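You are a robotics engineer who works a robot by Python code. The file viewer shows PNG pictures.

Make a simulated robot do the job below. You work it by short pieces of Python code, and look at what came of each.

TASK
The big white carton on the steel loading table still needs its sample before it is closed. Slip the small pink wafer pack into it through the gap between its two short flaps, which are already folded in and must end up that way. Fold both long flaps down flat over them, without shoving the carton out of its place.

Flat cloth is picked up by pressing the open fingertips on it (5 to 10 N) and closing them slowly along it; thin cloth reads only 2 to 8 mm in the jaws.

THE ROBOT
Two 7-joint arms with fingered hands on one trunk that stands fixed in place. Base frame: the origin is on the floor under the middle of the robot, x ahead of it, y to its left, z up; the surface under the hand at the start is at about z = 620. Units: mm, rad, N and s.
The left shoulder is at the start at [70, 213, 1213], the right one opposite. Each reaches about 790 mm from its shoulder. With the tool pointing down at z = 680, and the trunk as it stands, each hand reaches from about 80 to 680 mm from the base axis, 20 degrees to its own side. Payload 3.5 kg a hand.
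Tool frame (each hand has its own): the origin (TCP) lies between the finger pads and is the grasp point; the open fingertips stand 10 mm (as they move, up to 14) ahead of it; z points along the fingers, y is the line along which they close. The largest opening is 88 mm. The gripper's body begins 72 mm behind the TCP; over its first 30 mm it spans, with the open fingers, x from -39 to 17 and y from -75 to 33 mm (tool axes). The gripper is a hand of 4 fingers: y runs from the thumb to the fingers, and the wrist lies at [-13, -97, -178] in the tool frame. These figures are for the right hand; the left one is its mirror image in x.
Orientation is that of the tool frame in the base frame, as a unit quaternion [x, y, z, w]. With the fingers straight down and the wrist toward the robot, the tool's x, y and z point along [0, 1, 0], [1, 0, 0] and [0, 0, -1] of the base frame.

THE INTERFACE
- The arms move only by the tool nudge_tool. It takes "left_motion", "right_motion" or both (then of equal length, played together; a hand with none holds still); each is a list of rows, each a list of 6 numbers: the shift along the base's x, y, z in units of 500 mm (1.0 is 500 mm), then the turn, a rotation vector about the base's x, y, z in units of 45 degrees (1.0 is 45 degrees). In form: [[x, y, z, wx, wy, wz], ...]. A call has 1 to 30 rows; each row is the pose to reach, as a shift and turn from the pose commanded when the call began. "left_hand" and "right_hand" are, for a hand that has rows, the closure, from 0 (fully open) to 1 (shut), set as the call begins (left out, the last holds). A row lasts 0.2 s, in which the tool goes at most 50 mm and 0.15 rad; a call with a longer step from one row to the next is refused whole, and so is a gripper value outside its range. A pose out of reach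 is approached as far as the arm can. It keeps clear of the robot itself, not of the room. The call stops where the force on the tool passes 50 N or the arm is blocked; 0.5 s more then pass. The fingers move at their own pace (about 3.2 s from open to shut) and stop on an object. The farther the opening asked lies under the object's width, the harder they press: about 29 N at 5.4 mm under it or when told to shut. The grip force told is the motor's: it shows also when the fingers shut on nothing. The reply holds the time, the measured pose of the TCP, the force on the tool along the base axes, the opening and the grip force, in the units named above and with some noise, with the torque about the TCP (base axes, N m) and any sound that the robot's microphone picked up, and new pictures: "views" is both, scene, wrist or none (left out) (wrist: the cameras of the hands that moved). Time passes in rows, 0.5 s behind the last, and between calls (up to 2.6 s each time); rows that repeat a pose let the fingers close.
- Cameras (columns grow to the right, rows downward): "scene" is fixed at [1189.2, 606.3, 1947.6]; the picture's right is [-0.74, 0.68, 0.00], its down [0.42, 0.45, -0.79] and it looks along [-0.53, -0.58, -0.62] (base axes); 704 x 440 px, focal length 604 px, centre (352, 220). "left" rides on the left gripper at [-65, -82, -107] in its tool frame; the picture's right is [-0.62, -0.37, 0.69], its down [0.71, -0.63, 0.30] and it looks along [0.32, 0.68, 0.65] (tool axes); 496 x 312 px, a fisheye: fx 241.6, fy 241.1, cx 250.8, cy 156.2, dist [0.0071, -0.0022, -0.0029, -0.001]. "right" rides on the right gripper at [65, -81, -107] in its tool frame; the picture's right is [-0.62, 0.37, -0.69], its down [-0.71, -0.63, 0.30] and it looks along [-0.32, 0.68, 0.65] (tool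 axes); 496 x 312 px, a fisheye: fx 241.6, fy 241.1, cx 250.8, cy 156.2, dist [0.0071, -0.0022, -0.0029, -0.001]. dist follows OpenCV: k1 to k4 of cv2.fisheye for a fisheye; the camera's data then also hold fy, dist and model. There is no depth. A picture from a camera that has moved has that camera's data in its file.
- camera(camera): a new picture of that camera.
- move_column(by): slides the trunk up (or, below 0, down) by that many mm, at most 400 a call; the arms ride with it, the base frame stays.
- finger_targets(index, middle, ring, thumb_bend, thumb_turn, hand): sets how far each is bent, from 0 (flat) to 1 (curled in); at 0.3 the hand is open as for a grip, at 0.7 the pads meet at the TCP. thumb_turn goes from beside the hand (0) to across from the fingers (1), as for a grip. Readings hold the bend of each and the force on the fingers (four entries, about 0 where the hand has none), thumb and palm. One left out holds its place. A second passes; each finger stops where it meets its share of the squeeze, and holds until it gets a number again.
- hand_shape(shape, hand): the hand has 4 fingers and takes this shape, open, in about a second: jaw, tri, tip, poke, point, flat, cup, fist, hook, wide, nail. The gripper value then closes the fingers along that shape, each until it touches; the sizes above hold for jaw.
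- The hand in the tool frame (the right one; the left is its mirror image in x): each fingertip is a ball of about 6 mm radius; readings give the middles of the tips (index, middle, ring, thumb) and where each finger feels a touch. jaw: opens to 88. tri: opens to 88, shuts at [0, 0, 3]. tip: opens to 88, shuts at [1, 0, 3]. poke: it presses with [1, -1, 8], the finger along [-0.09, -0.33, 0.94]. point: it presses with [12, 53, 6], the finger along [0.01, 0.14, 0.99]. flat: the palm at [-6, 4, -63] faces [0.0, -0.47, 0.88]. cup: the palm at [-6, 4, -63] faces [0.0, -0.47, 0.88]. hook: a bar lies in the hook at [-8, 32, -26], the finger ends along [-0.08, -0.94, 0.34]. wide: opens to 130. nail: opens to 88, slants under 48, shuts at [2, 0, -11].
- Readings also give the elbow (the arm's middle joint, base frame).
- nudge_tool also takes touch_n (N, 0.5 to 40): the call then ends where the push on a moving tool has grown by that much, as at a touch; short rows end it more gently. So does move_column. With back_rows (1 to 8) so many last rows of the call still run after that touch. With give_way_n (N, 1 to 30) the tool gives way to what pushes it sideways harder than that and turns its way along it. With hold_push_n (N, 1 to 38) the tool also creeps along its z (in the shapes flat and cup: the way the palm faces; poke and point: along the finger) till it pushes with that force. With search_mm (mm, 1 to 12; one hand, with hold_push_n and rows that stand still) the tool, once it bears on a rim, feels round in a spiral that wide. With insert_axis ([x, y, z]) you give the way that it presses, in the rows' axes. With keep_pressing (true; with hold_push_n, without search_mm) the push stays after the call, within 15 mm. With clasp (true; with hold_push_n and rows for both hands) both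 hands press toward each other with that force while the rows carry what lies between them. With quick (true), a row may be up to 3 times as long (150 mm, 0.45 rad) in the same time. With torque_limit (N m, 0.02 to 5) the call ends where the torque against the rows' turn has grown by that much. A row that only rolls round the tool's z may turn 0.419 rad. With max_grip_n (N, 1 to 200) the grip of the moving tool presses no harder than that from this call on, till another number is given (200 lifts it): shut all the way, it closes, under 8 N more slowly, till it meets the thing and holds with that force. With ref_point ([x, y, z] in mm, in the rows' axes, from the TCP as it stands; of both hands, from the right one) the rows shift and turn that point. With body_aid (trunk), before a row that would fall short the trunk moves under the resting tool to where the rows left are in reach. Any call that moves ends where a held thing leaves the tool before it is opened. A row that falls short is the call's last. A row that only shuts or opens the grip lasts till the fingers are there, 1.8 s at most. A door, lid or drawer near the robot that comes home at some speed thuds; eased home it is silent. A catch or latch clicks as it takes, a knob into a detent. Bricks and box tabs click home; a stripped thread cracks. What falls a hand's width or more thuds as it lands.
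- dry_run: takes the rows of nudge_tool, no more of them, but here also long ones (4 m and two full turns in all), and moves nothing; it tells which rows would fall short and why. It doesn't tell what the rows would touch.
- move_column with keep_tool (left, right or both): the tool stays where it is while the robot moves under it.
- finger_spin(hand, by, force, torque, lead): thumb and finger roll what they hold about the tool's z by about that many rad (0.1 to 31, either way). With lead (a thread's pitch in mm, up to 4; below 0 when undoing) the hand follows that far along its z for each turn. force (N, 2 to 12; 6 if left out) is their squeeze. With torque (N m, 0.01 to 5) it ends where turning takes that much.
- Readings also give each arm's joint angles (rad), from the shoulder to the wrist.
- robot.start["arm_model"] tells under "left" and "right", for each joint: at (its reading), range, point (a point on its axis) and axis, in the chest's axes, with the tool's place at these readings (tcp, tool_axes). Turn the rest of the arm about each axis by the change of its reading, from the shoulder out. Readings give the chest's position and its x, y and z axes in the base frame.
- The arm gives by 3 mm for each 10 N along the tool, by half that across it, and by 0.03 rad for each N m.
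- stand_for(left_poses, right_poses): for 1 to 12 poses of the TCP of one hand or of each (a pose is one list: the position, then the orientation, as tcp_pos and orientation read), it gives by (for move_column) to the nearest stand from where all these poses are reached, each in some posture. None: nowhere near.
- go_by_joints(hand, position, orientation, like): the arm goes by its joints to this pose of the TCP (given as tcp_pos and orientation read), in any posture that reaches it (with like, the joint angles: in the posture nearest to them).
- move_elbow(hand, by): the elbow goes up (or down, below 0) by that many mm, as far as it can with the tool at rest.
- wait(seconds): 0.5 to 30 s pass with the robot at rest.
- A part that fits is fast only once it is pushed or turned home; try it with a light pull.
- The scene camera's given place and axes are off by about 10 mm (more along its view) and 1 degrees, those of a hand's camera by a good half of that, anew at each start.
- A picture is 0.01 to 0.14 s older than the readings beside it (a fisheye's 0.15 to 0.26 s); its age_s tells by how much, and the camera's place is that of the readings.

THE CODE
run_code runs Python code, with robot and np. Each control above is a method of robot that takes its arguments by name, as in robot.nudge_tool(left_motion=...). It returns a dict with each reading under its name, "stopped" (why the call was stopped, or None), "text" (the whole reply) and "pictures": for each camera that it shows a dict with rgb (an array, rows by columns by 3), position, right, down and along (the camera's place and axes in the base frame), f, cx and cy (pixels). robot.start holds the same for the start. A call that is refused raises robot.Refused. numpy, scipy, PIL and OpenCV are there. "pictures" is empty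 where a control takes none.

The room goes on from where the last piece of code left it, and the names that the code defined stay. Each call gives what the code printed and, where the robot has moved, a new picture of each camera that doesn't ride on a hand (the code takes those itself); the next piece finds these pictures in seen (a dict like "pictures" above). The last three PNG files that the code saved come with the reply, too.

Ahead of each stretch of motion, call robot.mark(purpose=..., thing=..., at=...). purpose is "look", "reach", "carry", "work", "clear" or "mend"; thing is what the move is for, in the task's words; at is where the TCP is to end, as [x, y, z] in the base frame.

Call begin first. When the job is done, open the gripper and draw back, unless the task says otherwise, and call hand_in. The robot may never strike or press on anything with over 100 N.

Request:
begin()

```text
The code runs in /workdir/runs/start0.
time: 0.0
left_tcp_pos: [508.9, 324.2, 1315.6]
left_orientation: [0.707, 0.707, 0.0, -0.001]
left_wrist_force: [0.2, -0.4, 0.3]
left_wrist_torque: [0.01, -0.02, -0.04]
left_grip_width: 87.7
left_grasp_force: 0.1
left_shape: jaw
left_bend: [0.3, 0.3, 0.3, 0.3, 0.97]
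left_finger forces: [0.0, 0.0, 0.0, 0.0, 0.0, 0.0]
left_fingertips: [[-4.8, 49.2, 2.4], [8.7, 50.4, 2.6], [22.8, 50.0, 0.2], [-0.7, -49.6, 1.2]]
left_joint angles: [2.766, -0.162, -0.953, 1.421, -1.136, -0.609, 0.347]
left_elbow: [194.5, 188.9, 1483.6]
right_tcp_pos: [374.0, -421.4, 1347.6]
right_orientation: [0.707, 0.707, 0.0, 0.0]
right_wrist_force: [-0.6, -0.1, 0.5]
right_wrist_torque: [0.03, 0.02, -0.03]
right_grip_width: 87.4
right_grasp_force: 0.1
right_shape: jaw
right_bend: [0.3, 0.3, 0.3, 0.3, 0.97]
right_finger forces: [0.0, 0.1, 0.0, 0.0, 0.0, 0.0]
right_fingertips: [[5.3, 48.7, 1.7], [-9.0, 49.9, 3.0], [-22.3, 50.2, -0.8], [0.4, -50.4, 0.6]]
right_joint angles: [2.96, -0.038, -1.279, 1.522, -1.36, -0.752, 0.117]
right_elbow: [132.2, -227.8, 1502.6]
trunk travel left (down, up): [-776.0, 64.0]
chest position: [2.8, -0.6, 1212.6]
chest axes: [[1.0, 0.0, -0.0022], [0.0, 1.0, 0.0004], [0.0022, -0.0004, 1.0]]
at 0 s; pictures: scene
```

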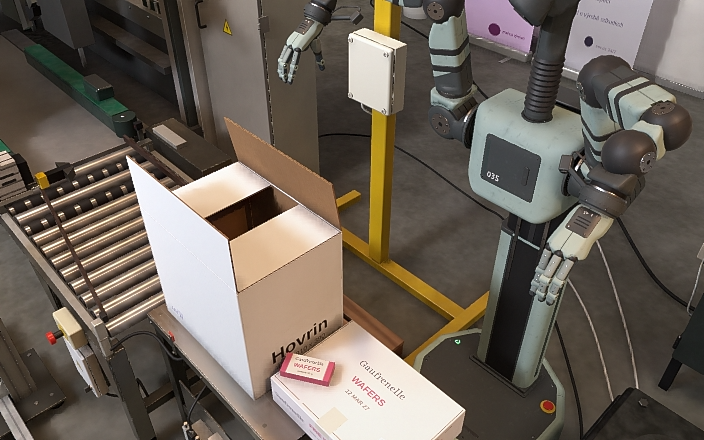

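```python
from PIL import Image
import cv2, json
print(robot.start.keys())
print(robot.start['text'])
print(robot.start['arm_model'])
P={}
for c in ['scene','left','right']:
    r=robot.camera(camera=c)
    p=r['pictures'][c]; P[c]=p
    print(c,{k:v for k,v in p.items() if k!='rgb'})
    Image.fromarray(p['rgb']).resize((p['rgb'].shape[1]*2,p['rgb'].shape[0]*2),Image.LANCZOS).save(f'{c}0.png')
```

```text
dict_keys(['stopped', 'text', 'time', 'left_tcp_pos', 'left_orientation', 'left_wrist_force', 'left_wrist_torque', 'left_grip_width', 'left_grasp_force', 'left_shape', 'left_bend', 'left_finger forces', 'left_fingertips', 'left_joint angles', 'left_elbow', 'right_tcp_pos', 'right_orientation', 'right_wrist_force', 'right_wrist_torque', 'right_grip_width', 'right_grasp_force', 'right_shape', 'right_bend', 'right_finger forces', 'right_fingertips', 'right_joint angles', 'right_elbow', 'trunk travel left (down, up)', 'chest position', 'chest axes', 'pictures', 'arm_model'])
time: 0.0
left_tcp_pos: [508.9, 324.2, 1315.6]
left_orientation: [0.707, 0.707, 0.0, -0.001]
left_wrist_force: [0.2, -0.4, 0.3]
left_wrist_torque: [0.01, -0.02, -0.04]
left_grip_width: 87.7
left_grasp_force: 0.1
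left_shape: jaw
left_bend: [0.3, 0.3, 0.3, 0.3, 0.97]
left_finger forces: [0.0, 0.0, 0.0, 0.0, 0.0, 0.0]
left_fingertips: [[-4.8, 49.2, 2.4], [8.7, 50.4, 2.6], [22.8, 50.0, 0.2], [-0.7, -49.6, 1.2]]
left_joint angles: [2.766, -0.162, -0.953, 1.421, -1.136, -0.609, 0.347]
left_elbow: [194.5, 188.9, 1483.6]
right_tcp_pos: [374.0, -421.4, 1347.6]
right_orientation: [0.707, 0.707, 0.0, 0.0]
right_wrist_force: [-0.6, -0.1, 0.5]
right_wrist_torque: [0.03, 0.02, -0.03]
right_grip_width: 87.4
right_grasp_force: 0.1
right_shape: jaw
right_bend: [0.3, 0.3, 0.3, 0.3, 0.97]
right_finger forces: [0.0, 0.1, 0.0, 0.0, 0.0, 0.0]
right_fingertips: [[5.3, 48.7, 1.7], [-9.0, 49.9, 3.0], [-22.3, 50.2, -0.8], [0.4, -50.4, 0.6]]
right_joint angles: [2.96, -0.038, -1.279, 1.522, -1.36, -0.752, 0.117]
right_elbow: [132.2, -227.8, 1502.6]
trunk travel left (down, up): [-776.0, 64.0]
chest position: [2.8, -0.6, 1212.6]
chest axes: [[1.0, 0.0, -0.0022], [0.0, 1.0, 0.0004], [0.0022, -0.0004, 1.0]]
{'left': {'at': [2.76565, -0.16214, -0.95225, 1.4214, -1.13673, -0.60895, 0.3475], 'range': [[-1.15192, 2.96706], [-0.40143, 2.56563], [-2.56563, 2.56563], [0.03491, 2.51327], [-1.46608, 1.46608], [-2.00713, 2.00713], [-3.00197, 3.00197]], 'point': [[67.3, 145.8, 0.3], [67.3, 213.3, 0.2], [99.2, 199.1, 81.6], [190.6, 189.1, 268.8], [339.1, 351.9, 306.1], [405.9, 337.8, 282.4], [439.2, 337.7, 238.6]], 'axis': [[0.0, -1.0, 0.0004], [-0.931, 0.0001, 0.3651], [-0.3603, 0.1611, -0.9188], [-0.7244, 0.5723, 0.3843], [0.2688, -0.2789, 0.9219], [-0.2714, -0.9403, -0.2054], [-0.6044, 0.0004, 0.7967]], 'slides': [False, False, False, False, False, False, False], 'tcp': [503.4, 325.1, 104.9], 'tool_axes': [[0.0001, 1.0, -0.0004], [1.0, -0.0001, 0.0032], [0.0032, -0.0004, -1.0]]}, 'right': {'at': [2.96025, -0.03875, -1.2795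, 1.52175, -1.35891, -0.75294, 0.11729], 'range': [[-1.15192, 2.96706], [-0.40143, 2.56563], [-2.56563, 2.56563], [0.03491, 2.51327], [-1.46608, 1.46608], [-2.00713, 2.00713], [-3.00197, 3.00197]], 'point': [[67.3, -145.0, 0.4], [67.3, -212.4, 0.4], [83.1, -209.0, 87.4], [128.3, -228.6, 290.1], [198.9, -437.6, 326.0], [270.0, -431.8, 313.7], [303.2, -431.8, 269.9]], 'axis': [[0.0, -1.0, 0.0004], [0.984, -0.0001, -0.1783], [0.1781, 0.039, 0.9832], [0.9405, 0.2869, -0.1818], [-0.1637, -0.0859, -0.9828], [0.0931, -0.9931, 0.0713], [0.6046, -0.0005, -0.7965]], 'slides': [False, False, False, False, False, False, False], 'tcp': [367.5, -419.3, 136.2], 'tool_axes': [[0.0002, 1.0, -0.0005], [1.0, -0.0002, 0.0035], [0.0035, -0.0005, -1.0]]}}
scene {'position': array([1189.2,  606.3, 1947.6]), 'right': array([-0.7364,  0.6765,  0.    ]), 'down': array([ 0.4169,  0.4539, -0.7875]), 'along': array([-0.5328, -0.5799, -0.6163]), 'f': 604.4, 'cx': 352.0, 'cy': 220.0, 'age_s': 0.067}
left {'position': array([ 428.9,  258.1, 1423. ]), 'right': array([-0.3696, -0.6207, -0.6915]), 'down': array([-0.6314,  0.7137, -0.3032]), 'along': array([ 0.6817,  0.3246, -0.6557]), 'f': 241.6, 'cx': 250.8, 'cy': 156.2, 'fy': 241.1, 'dist': array([ 0.0071, -0.0022, -0.0029, -0.001 ]), 'model': 'fisheye', 'age_s': 0.205}
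right {'position': array([ 291.1, -353.6, 1454.8]), 'right': array([ 0.3686, -0.6203,  0.6924]), 'down': array([-0.6304, -0.7142, -0.3041]), 'along': array([ 0.6831, -0.3244, -0.6543]), 'f': 241.6, 'cx': 250.8, 'cy': 156.2, 'fy': 241.1, 'dist': array([ 0.0071, -0.0022, -0.0029, -0.001 ]), 'model': 'fisheye', 'age_s': 0.245}
at 0 s; pictures: scene0.png, left0.png, right0.png
```

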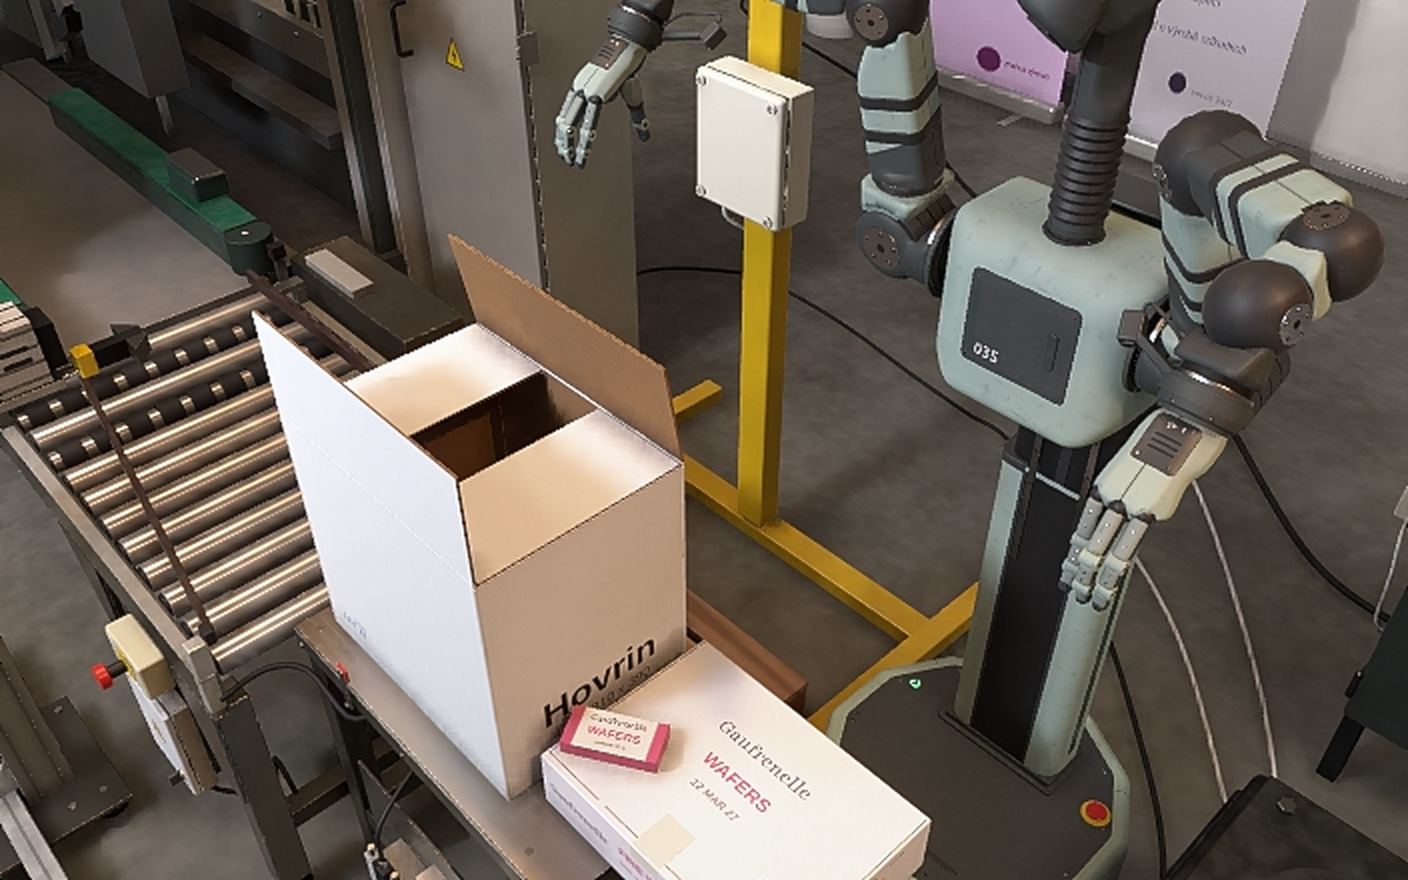

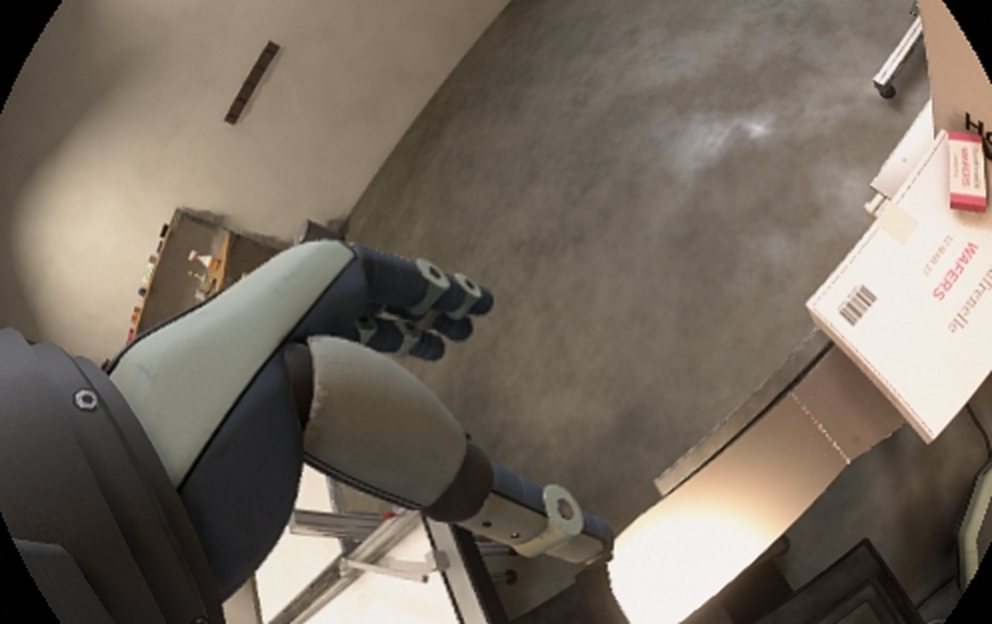

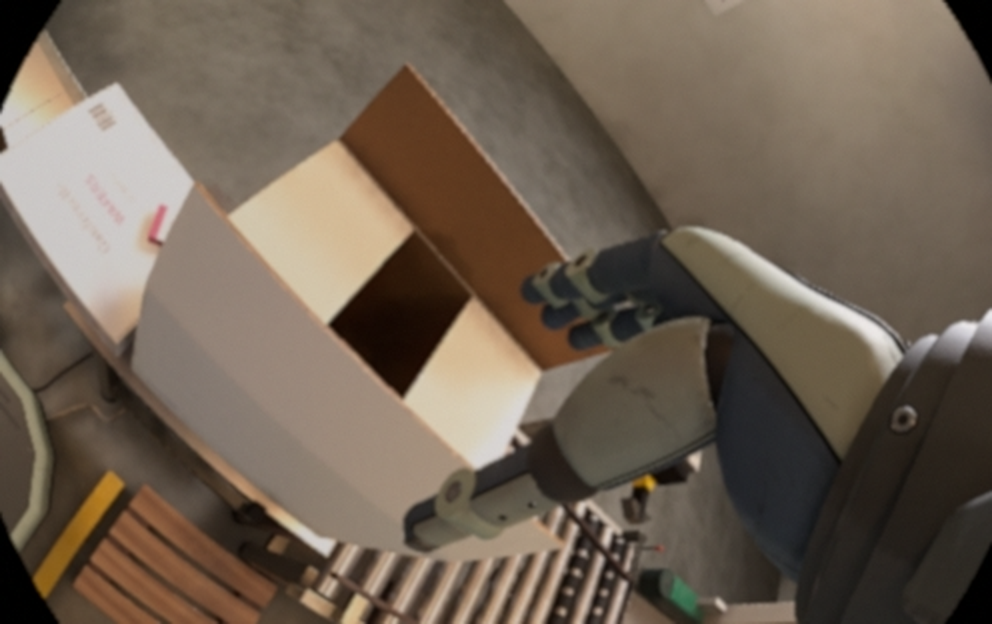

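```python
from PIL import ImageDraw
from scipy.spatial.transform import Rotation as Rot
def ray(p,u,v):
    if p.get('model')=='fisheye':
        K=np.array([[p['f'],0,p['cx']],[0,p['fy'],p['cy']],[0,0,1]])
        xd=(u-p['cx'])/p['f']; yd=(v-p['cy'])/p['fy']; td=np.hypot(xd,yd); t=td; k=p['dist']
        for _ in range(30):
            t=td/(1+k[0]*t**2+k[1]*t**4+k[2]*t**6+k[3]*t**8)
        d=np.array([np.sin(t)*xd/max(td,1e-9),np.sin(t)*yd/max(td,1e-9),np.cos(t)])
    else:
        d=np.array([(u-p['cx'])/p['f'],(v-p['cy'])/p['f'],1.])
    w=d[0]*np.array(p['right'])+d[1]*np.array(p['down'])+d[2]*np.array(p['along'])
    return np.array(p['position'],float),w/np.linalg.norm(w)
def proj(p,X):
    d=np.array(X,float)-p['position']; x,y,z=d@p['right'],d@p['down'],d@p['along']
    if p.get('model')=='fisheye':
        r=np.hypot(x,y); t=np.arctan2(r,z); k=p['dist']; td=t*(1+k[0]*t**2+k[1]*t**4+k[2]*t**6+k[3]*t**8)
        return np.array([p['cx']+p['f']*td*x/r,p['cy']+p['fy']*td*y/r])
    return np.array([p['cx']+p['f']*x/z,p['cy']+p['f']*y/z])
def onz(p,u,v,z):
    o,d=ray(p,u,v); return o+d*(z-o[2])/d[2]
def tri(obs):
    A=np.zeros((3,3));b=np.zeros(3);R=[]
    for p,u,v in obs:
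        o,d=ray(p,u,v);M=np.eye(3)-np.outer(d,d);A+=M;b+=M@o;R.append((o,M))
    X=np.linalg.solve(A,b)
    return X.round(1),[round(float(np.linalg.norm(M@(X-o))),1) for o,M in R]
def crop(p,box,s,name,grid=10,pts=None,gamma=1):
    a=p['rgb']
    if gamma!=1: a=(255*(a/255.)**gamma).astype(np.uint8)
    x0,y0,x1,y1=box
    im=Image.fromarray(a).crop(box).resize(((x1-x0)*s,(y1-y0)*s),Image.BICUBIC)
    d=ImageDraw.Draw(im)
    if grid:
        for x in range((x0//grid+1)*grid,x1,grid):
            X=(x-x0+.5)*s; d.line([X,0,X,8],fill=(0,255,0)); 
            if x%(2*grid)==0:d.text((X-8,10),str(x),fill=(0,255,0))
            for y in range((y0//grid+1)*grid,y1,grid):
                Y=(y-y0+.5)*s; d.ellipse([X-1,Y-1,X+1,Y+1],fill=(0,255,0))
        for y in range((y0//grid+1)*grid,y1,grid):
            Y=(y-y0+.5)*s; d.line([0,Y,8,Y],fill=(0,255,0))
            if y%(2*grid)==0:d.text((10,Y-5),str(y),fill=(0,255,0))
    if pts is not None:
        for q in pts:
            u,v=proj(p,q);X=(u-x0+.5)*s;Y=(v-y0+.5)*s
            d.ellipse([X-4,Y-4,X+4,Y+4],outline=(0,200,255),width=2)
    im.save(name)
crop(P['scene'],(110,100,370,310),5,'a.png')
crop(P['scene'],(230,300,400,440),7,'b.png')
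crop(P['right'],(40,20,320,300),4,'c.png')
```

```text
at 0 s; pictures: a.png, b.png, c.png
```

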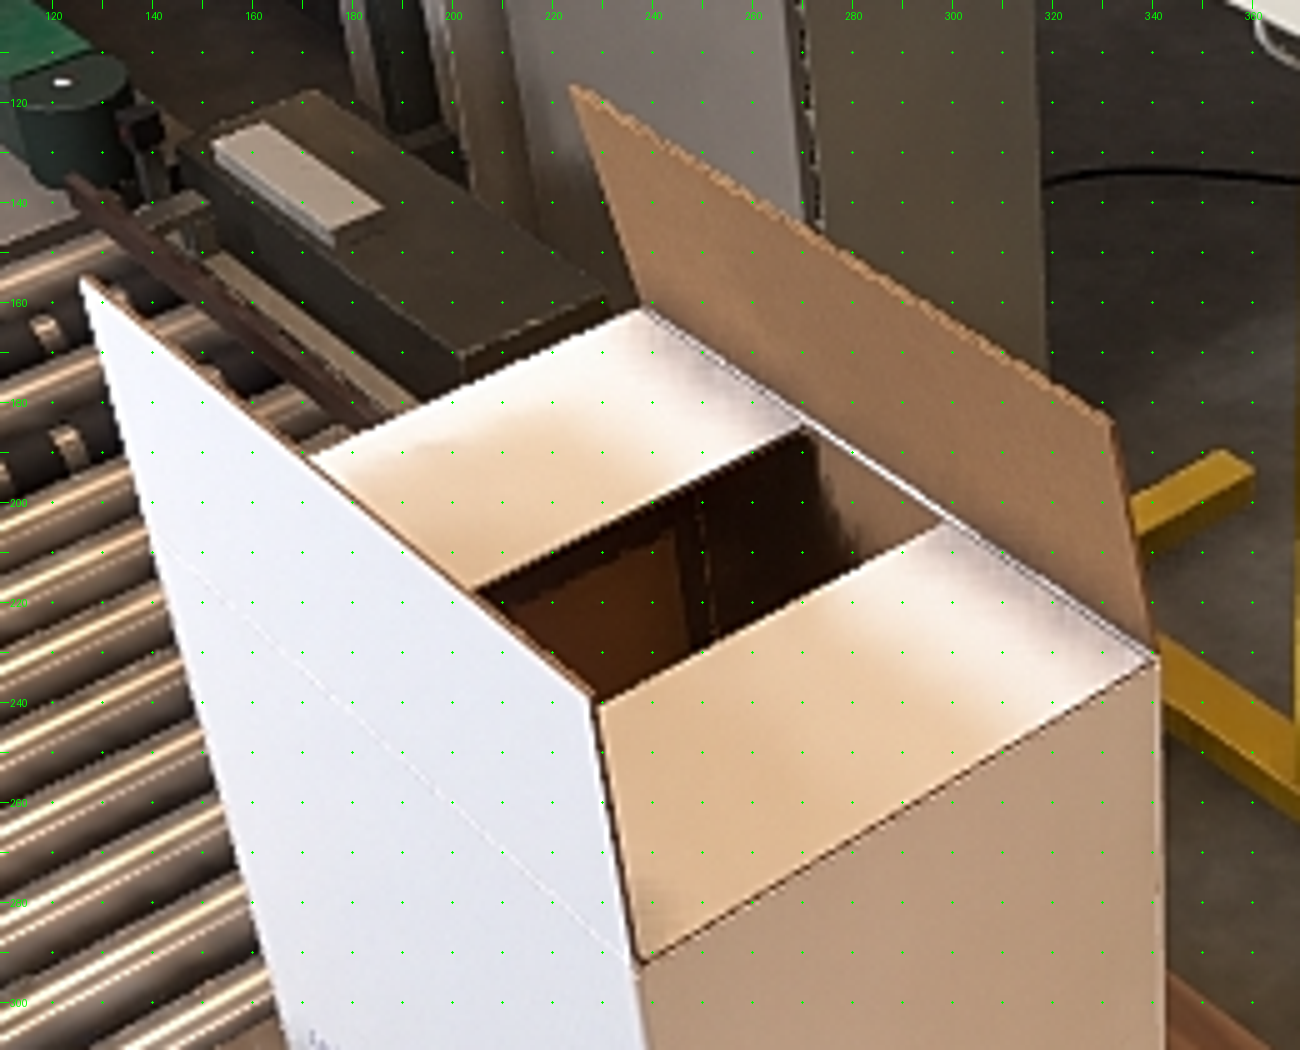

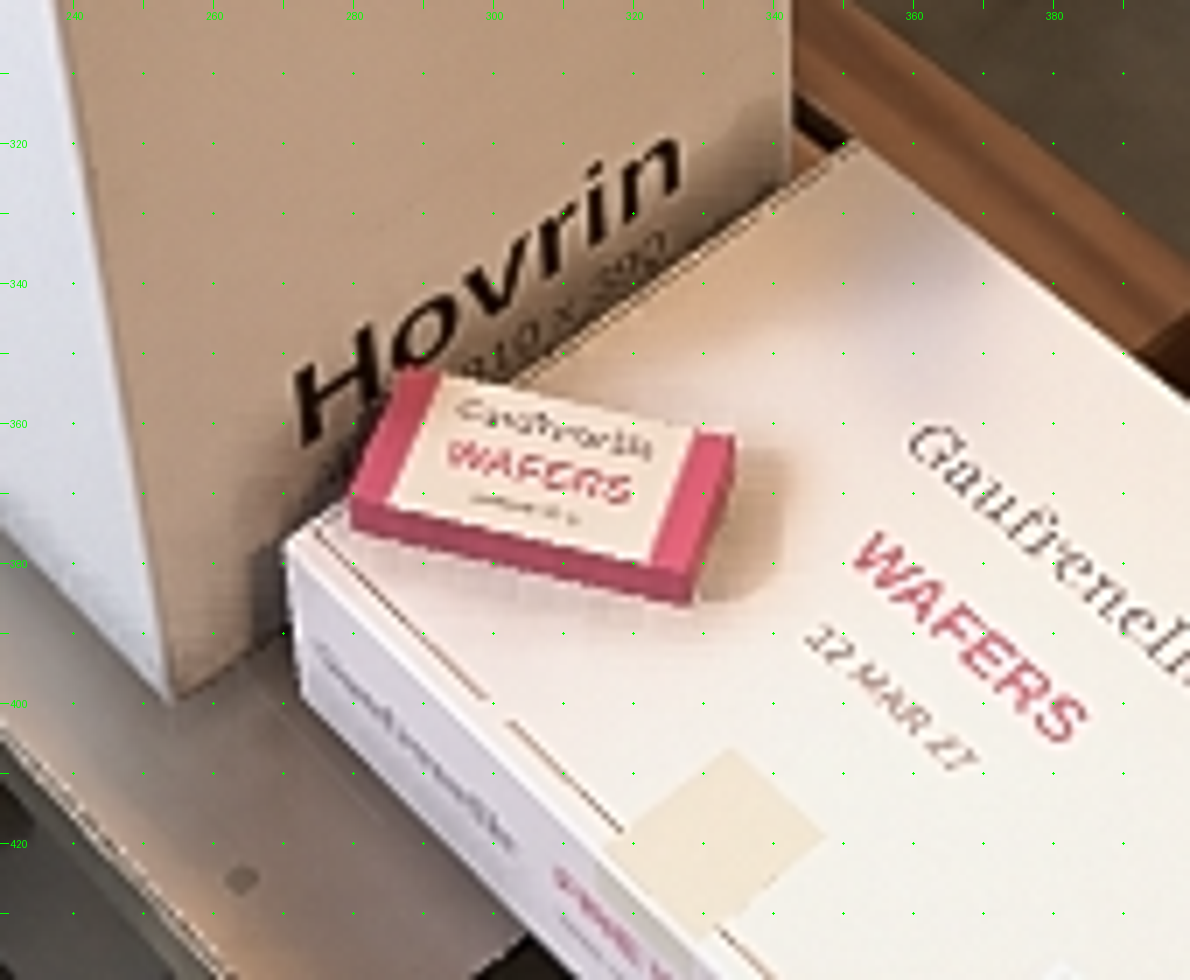

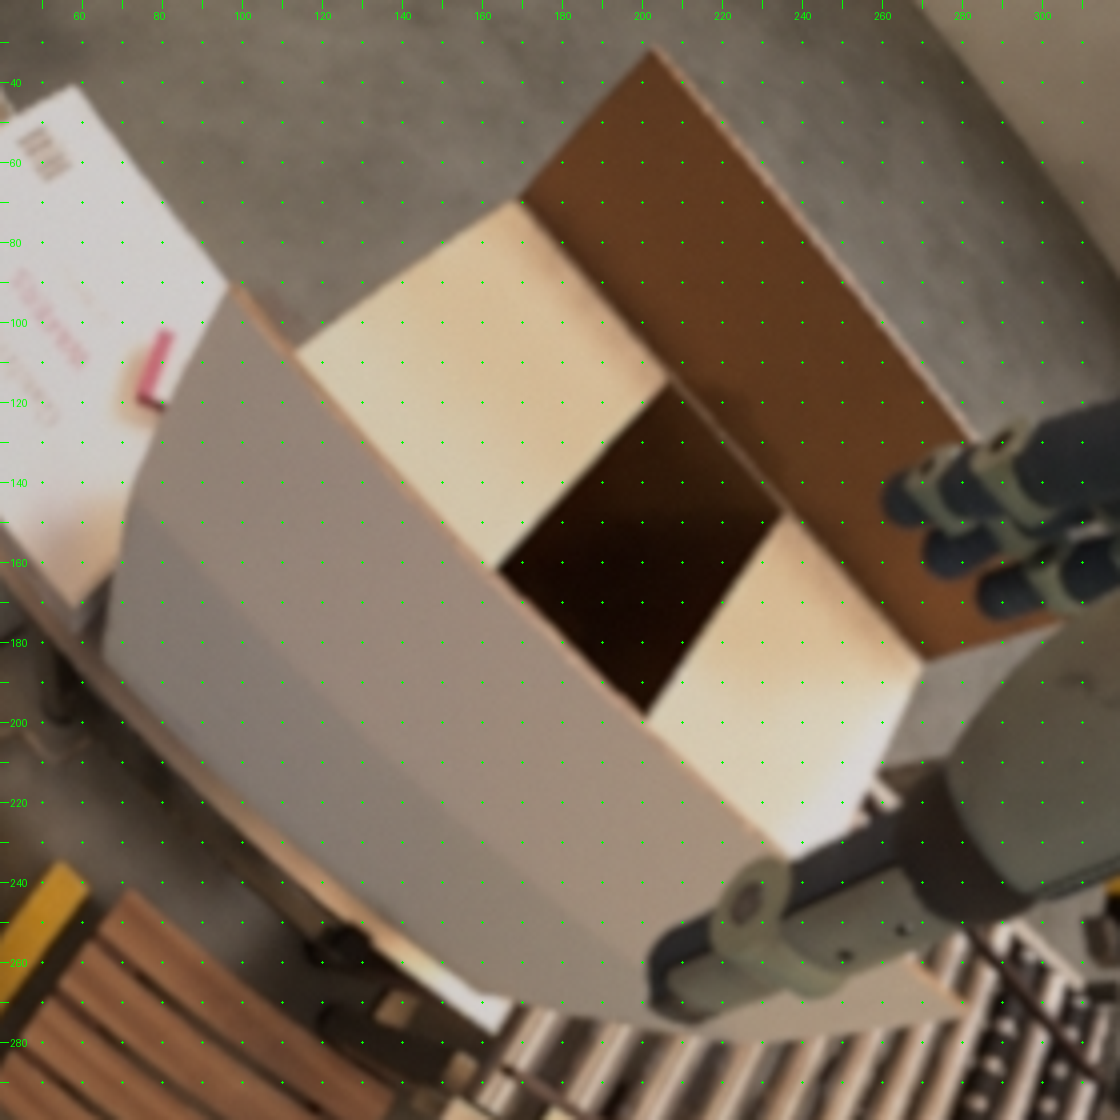

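```python
S,L,R=P['scene'],P['left'],P['right']
crop(L,(390,40,496,230),6,'a.png')
print('far flap tip +y',tri([(S,228,239),(R,203,31)]))
print('far hinge +y',tri([(S,237,292.5),(R,169,69)]))
print('near flap tip +y',tri([(S,331.5,183),(R,97.5,90.5)]))
print('near flap tip -y',tri([(S,223.5,116.8),(R,283,272.5)]))
print('near hinge +y',tri([(S,341,231),(R,73,143)]))
print('far hinge -y',tri([(S,140.5,207),(R,270,185)]))
print('white box near -y corner',tri([(S,351.5,319.5),(R,58,171)]))
print('pack +y far',tri([(S,328.5,380.5),(R,80.5,101.5)]))
print('pack +y near',tri([(S,334.5,361.7),(R,73.5,118)]))
print('white box far +y',tri([(L,403.5,152),(R,58.5,40.5)]))
print('white box near +y',tri([(L,464,221),(S,465,410)]))
print('carton bottom far +y',onz(S,254.3,399.5,620))
for z in (1000,1010,1020):
    print(z,[onz(S,*q,z).round() for q in [(237,292.5),(341,231),(238.5,161),(140.5,207),(271,184.5),(299,203.5)]])
```

```text
far flap tip +y (array([ 738.5, -251. , 1164.7]), [2.4, 2.4])
far hinge +y (array([ 737.9, -251.3, 1013.2]), [2.2, 2.2])
near flap tip +y (array([ 455.5, -255.8, 1168.2]), [3.5, 3.5])
near flap tip -y (array([ 462.3, -688.8, 1161.1]), [6.8, 6.8])
near hinge +y (array([ 430.2, -256. , 1014.4]), [2.5, 2.5])
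far hinge -y (array([ 743.9, -682.6, 1007.5]), [4.5, 4.5])
white box near -y corner (array([ 427.7, -221.3,  724.7]), [2.1, 2.1])
pack +y far (array([ 617.2, -102.3,  745.3]), [1.6, 1.6])
pack +y near (array([ 566.3, -134.1,  743.5]), [1.2, 1.2])
white box far +y (array([697. , 168.6, 717.7]), [8.4, 8.4])
white box near +y (array([421.2, 172.8, 721.6]), [7.8, 7.8])
carton bottom far +y [ 736.43070148 -259.5062412   620.        ]
1000 [array([ 732., -266., 1000.]), array([ 420., -271., 1000.]), array([ 425., -713., 1000.]), array([ 740., -700., 1000.]), array([ 427., -553., 1000.]), array([ 425., -432., 1000.])]
1010 [array([ 737., -257., 1010.]), array([ 428., -262., 1010.]), array([ 433., -699., 1010.]), array([ 745., -686., 1010.]), array([ 435., -540., 1010.]), array([ 433., -421., 1010.])]
1020 [array([ 742., -247., 1020.]), array([ 436., -253., 1020.]), array([ 441., -686., 1020.]), array([ 750., -673., 1020.]), array([ 443., -528., 1020.]), array([ 441., -410., 1020.])]
at 0 s; pictures: a.png
```

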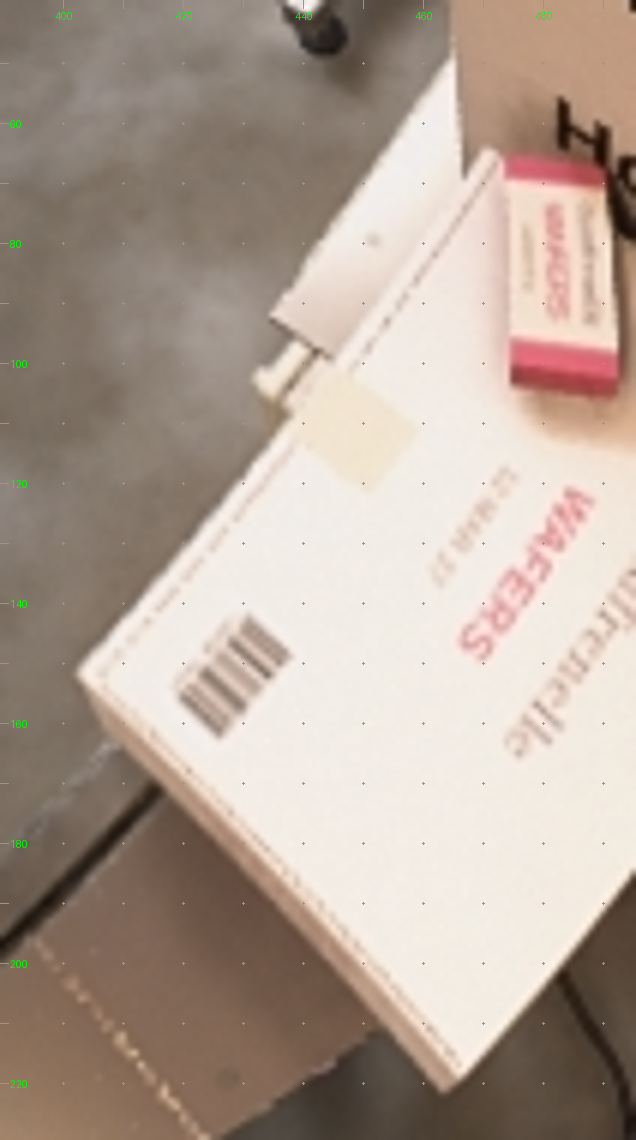

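```python
def snap(c,n=1):
    acc=None
    for i in range(n):
        r=robot.camera(camera=c); p=r['pictures'][c]
        acc=p['rgb'].astype(float) if acc is None else acc+p['rgb']
    p=dict(p); p['rgbf']=acc/n; p['rgb']=(acc/n).round().astype(np.uint8); p['r']=r
    return p
S=snap('scene',4);R=snap('right',4);L=snap('left',4)
print(R['r']['text'])
crop(R,(140,90,260,220),7,'a.png',gamma=0.4,grid=0)
crop(S,(190,170,310,250),9,'b.png',gamma=0.45,grid=0)
st=robot.start
def tips(r,h):
    return np.array(r[h+'_tcp_pos'])+Rot.from_quat(r[h+'_orientation']).apply(np.array(r[h+'_fingertips']))
crop(S,(260,0,380,100),6,'c1.png',pts=tips(st,'right'))
crop(S,(510,220,630,320),6,'c2.png',pts=tips(st,'left'))
def hcat(names,out):
    ims=[Image.open(n) for n in names]; im=Image.new('RGB',(sum(i.width for i in ims),max(i.height for i in ims)));x=0
    for i in ims: im.paste(i,(x,0)); x+=i.width
    im.save(out)
    import os
    for n in names: os.remove(n)
hcat(['c1.png','c2.png'],'c.png')
```

```text
taken
at 0 s; pictures: a.png, b.png, c.png
```

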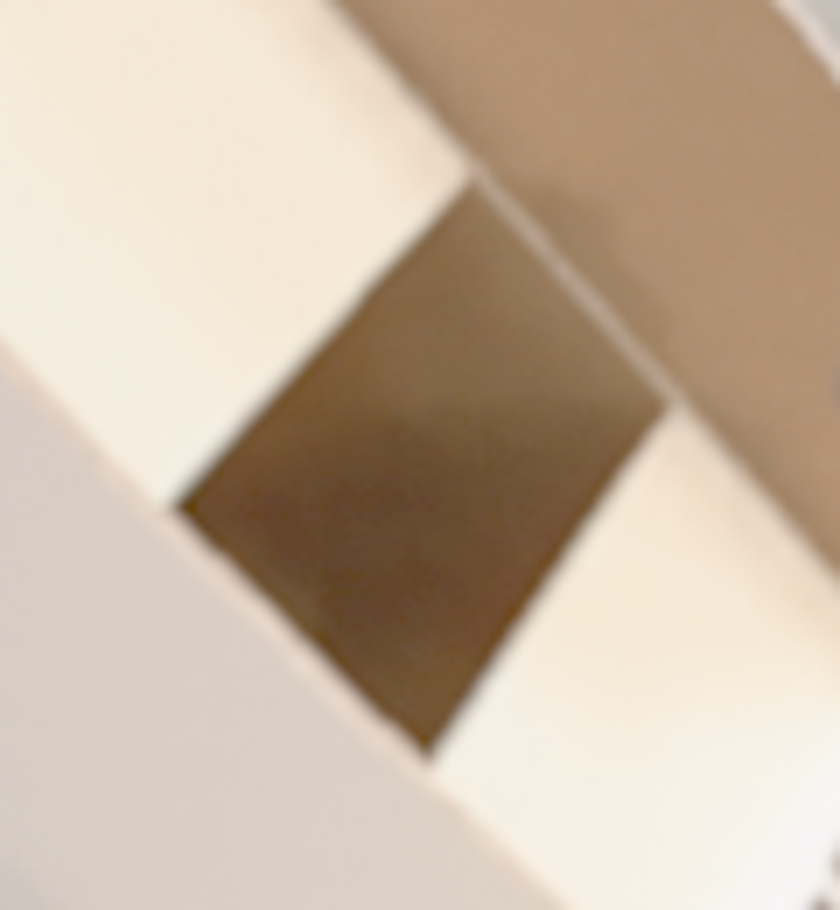

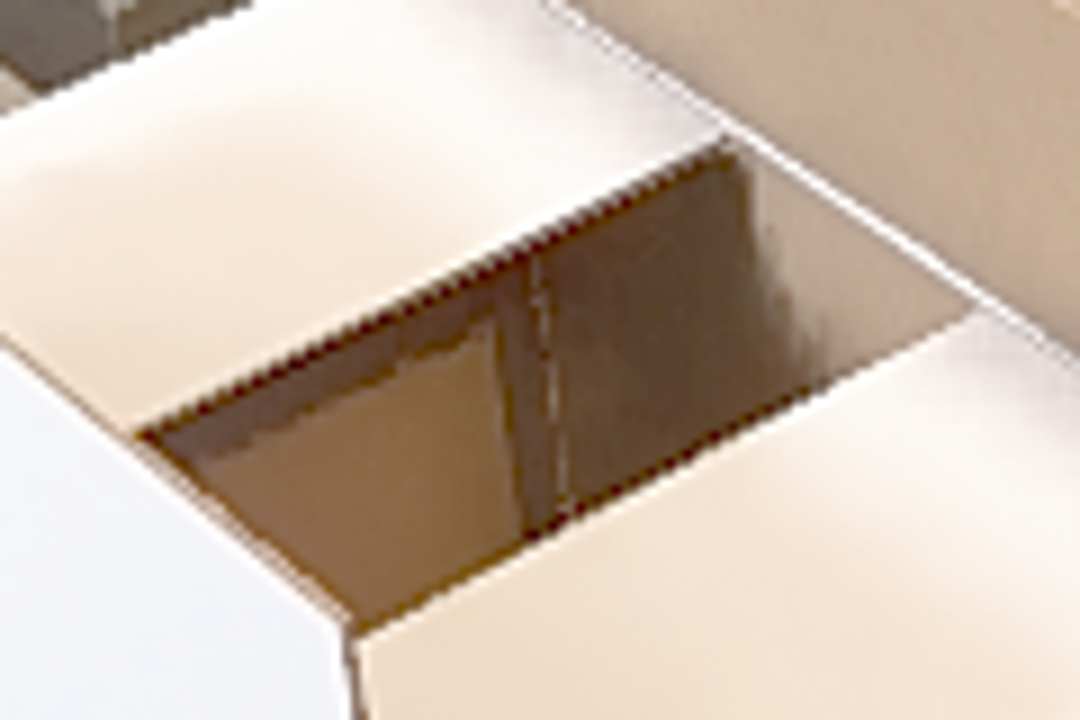

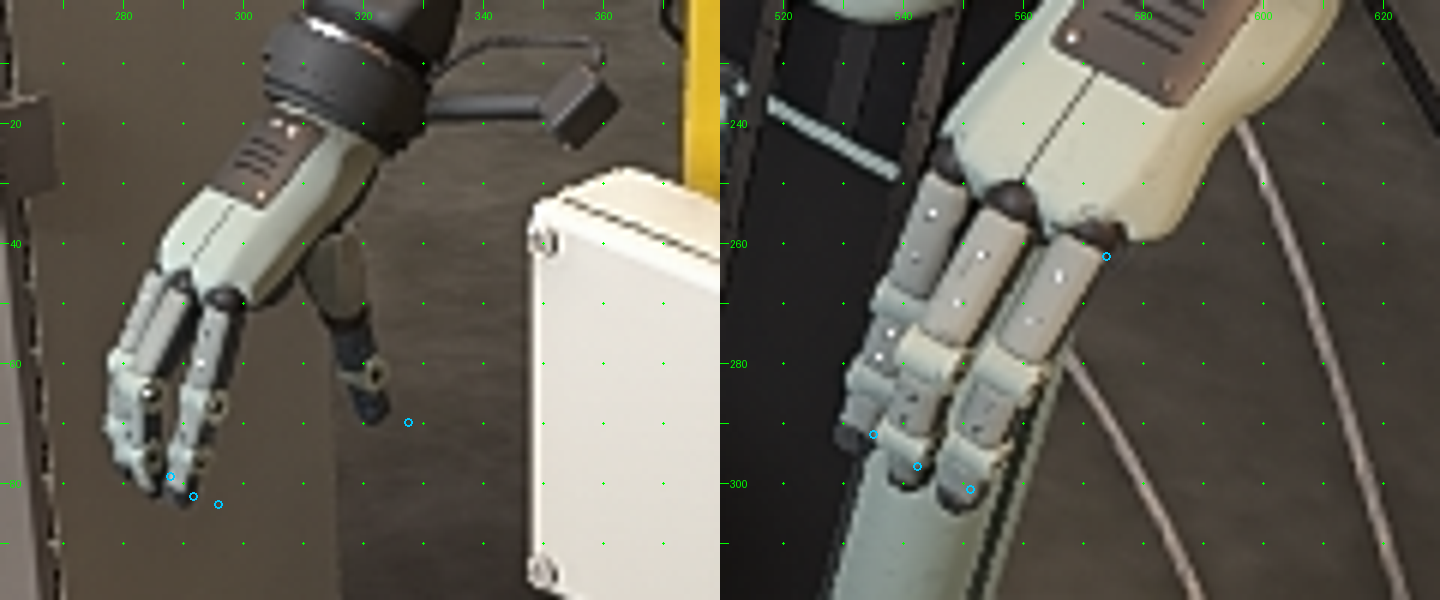

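```python
crop(R,(190,120,310,290),6,'c1.png',pts=tips(st,'right'))
crop(L,(190,120,320,290),6,'c2.png',pts=tips(st,'left'))
hcat(['c1.png','c2.png'],'c.png')
crop(S,(270,340,350,400),14,'a.png',grid=5)
crop(L,(460,55,496,115),14,'c1.png',grid=5)
crop(S,(430,390,480,440),14,'c2.png',grid=5)
hcat(['c1.png','c2.png'],'b.png')
print(S['r'].keys())
```

```text
dict_keys(['stopped', 'text', 'taken', 'pictures'])
at 0 s; pictures: c.png, a.png, b.png
```

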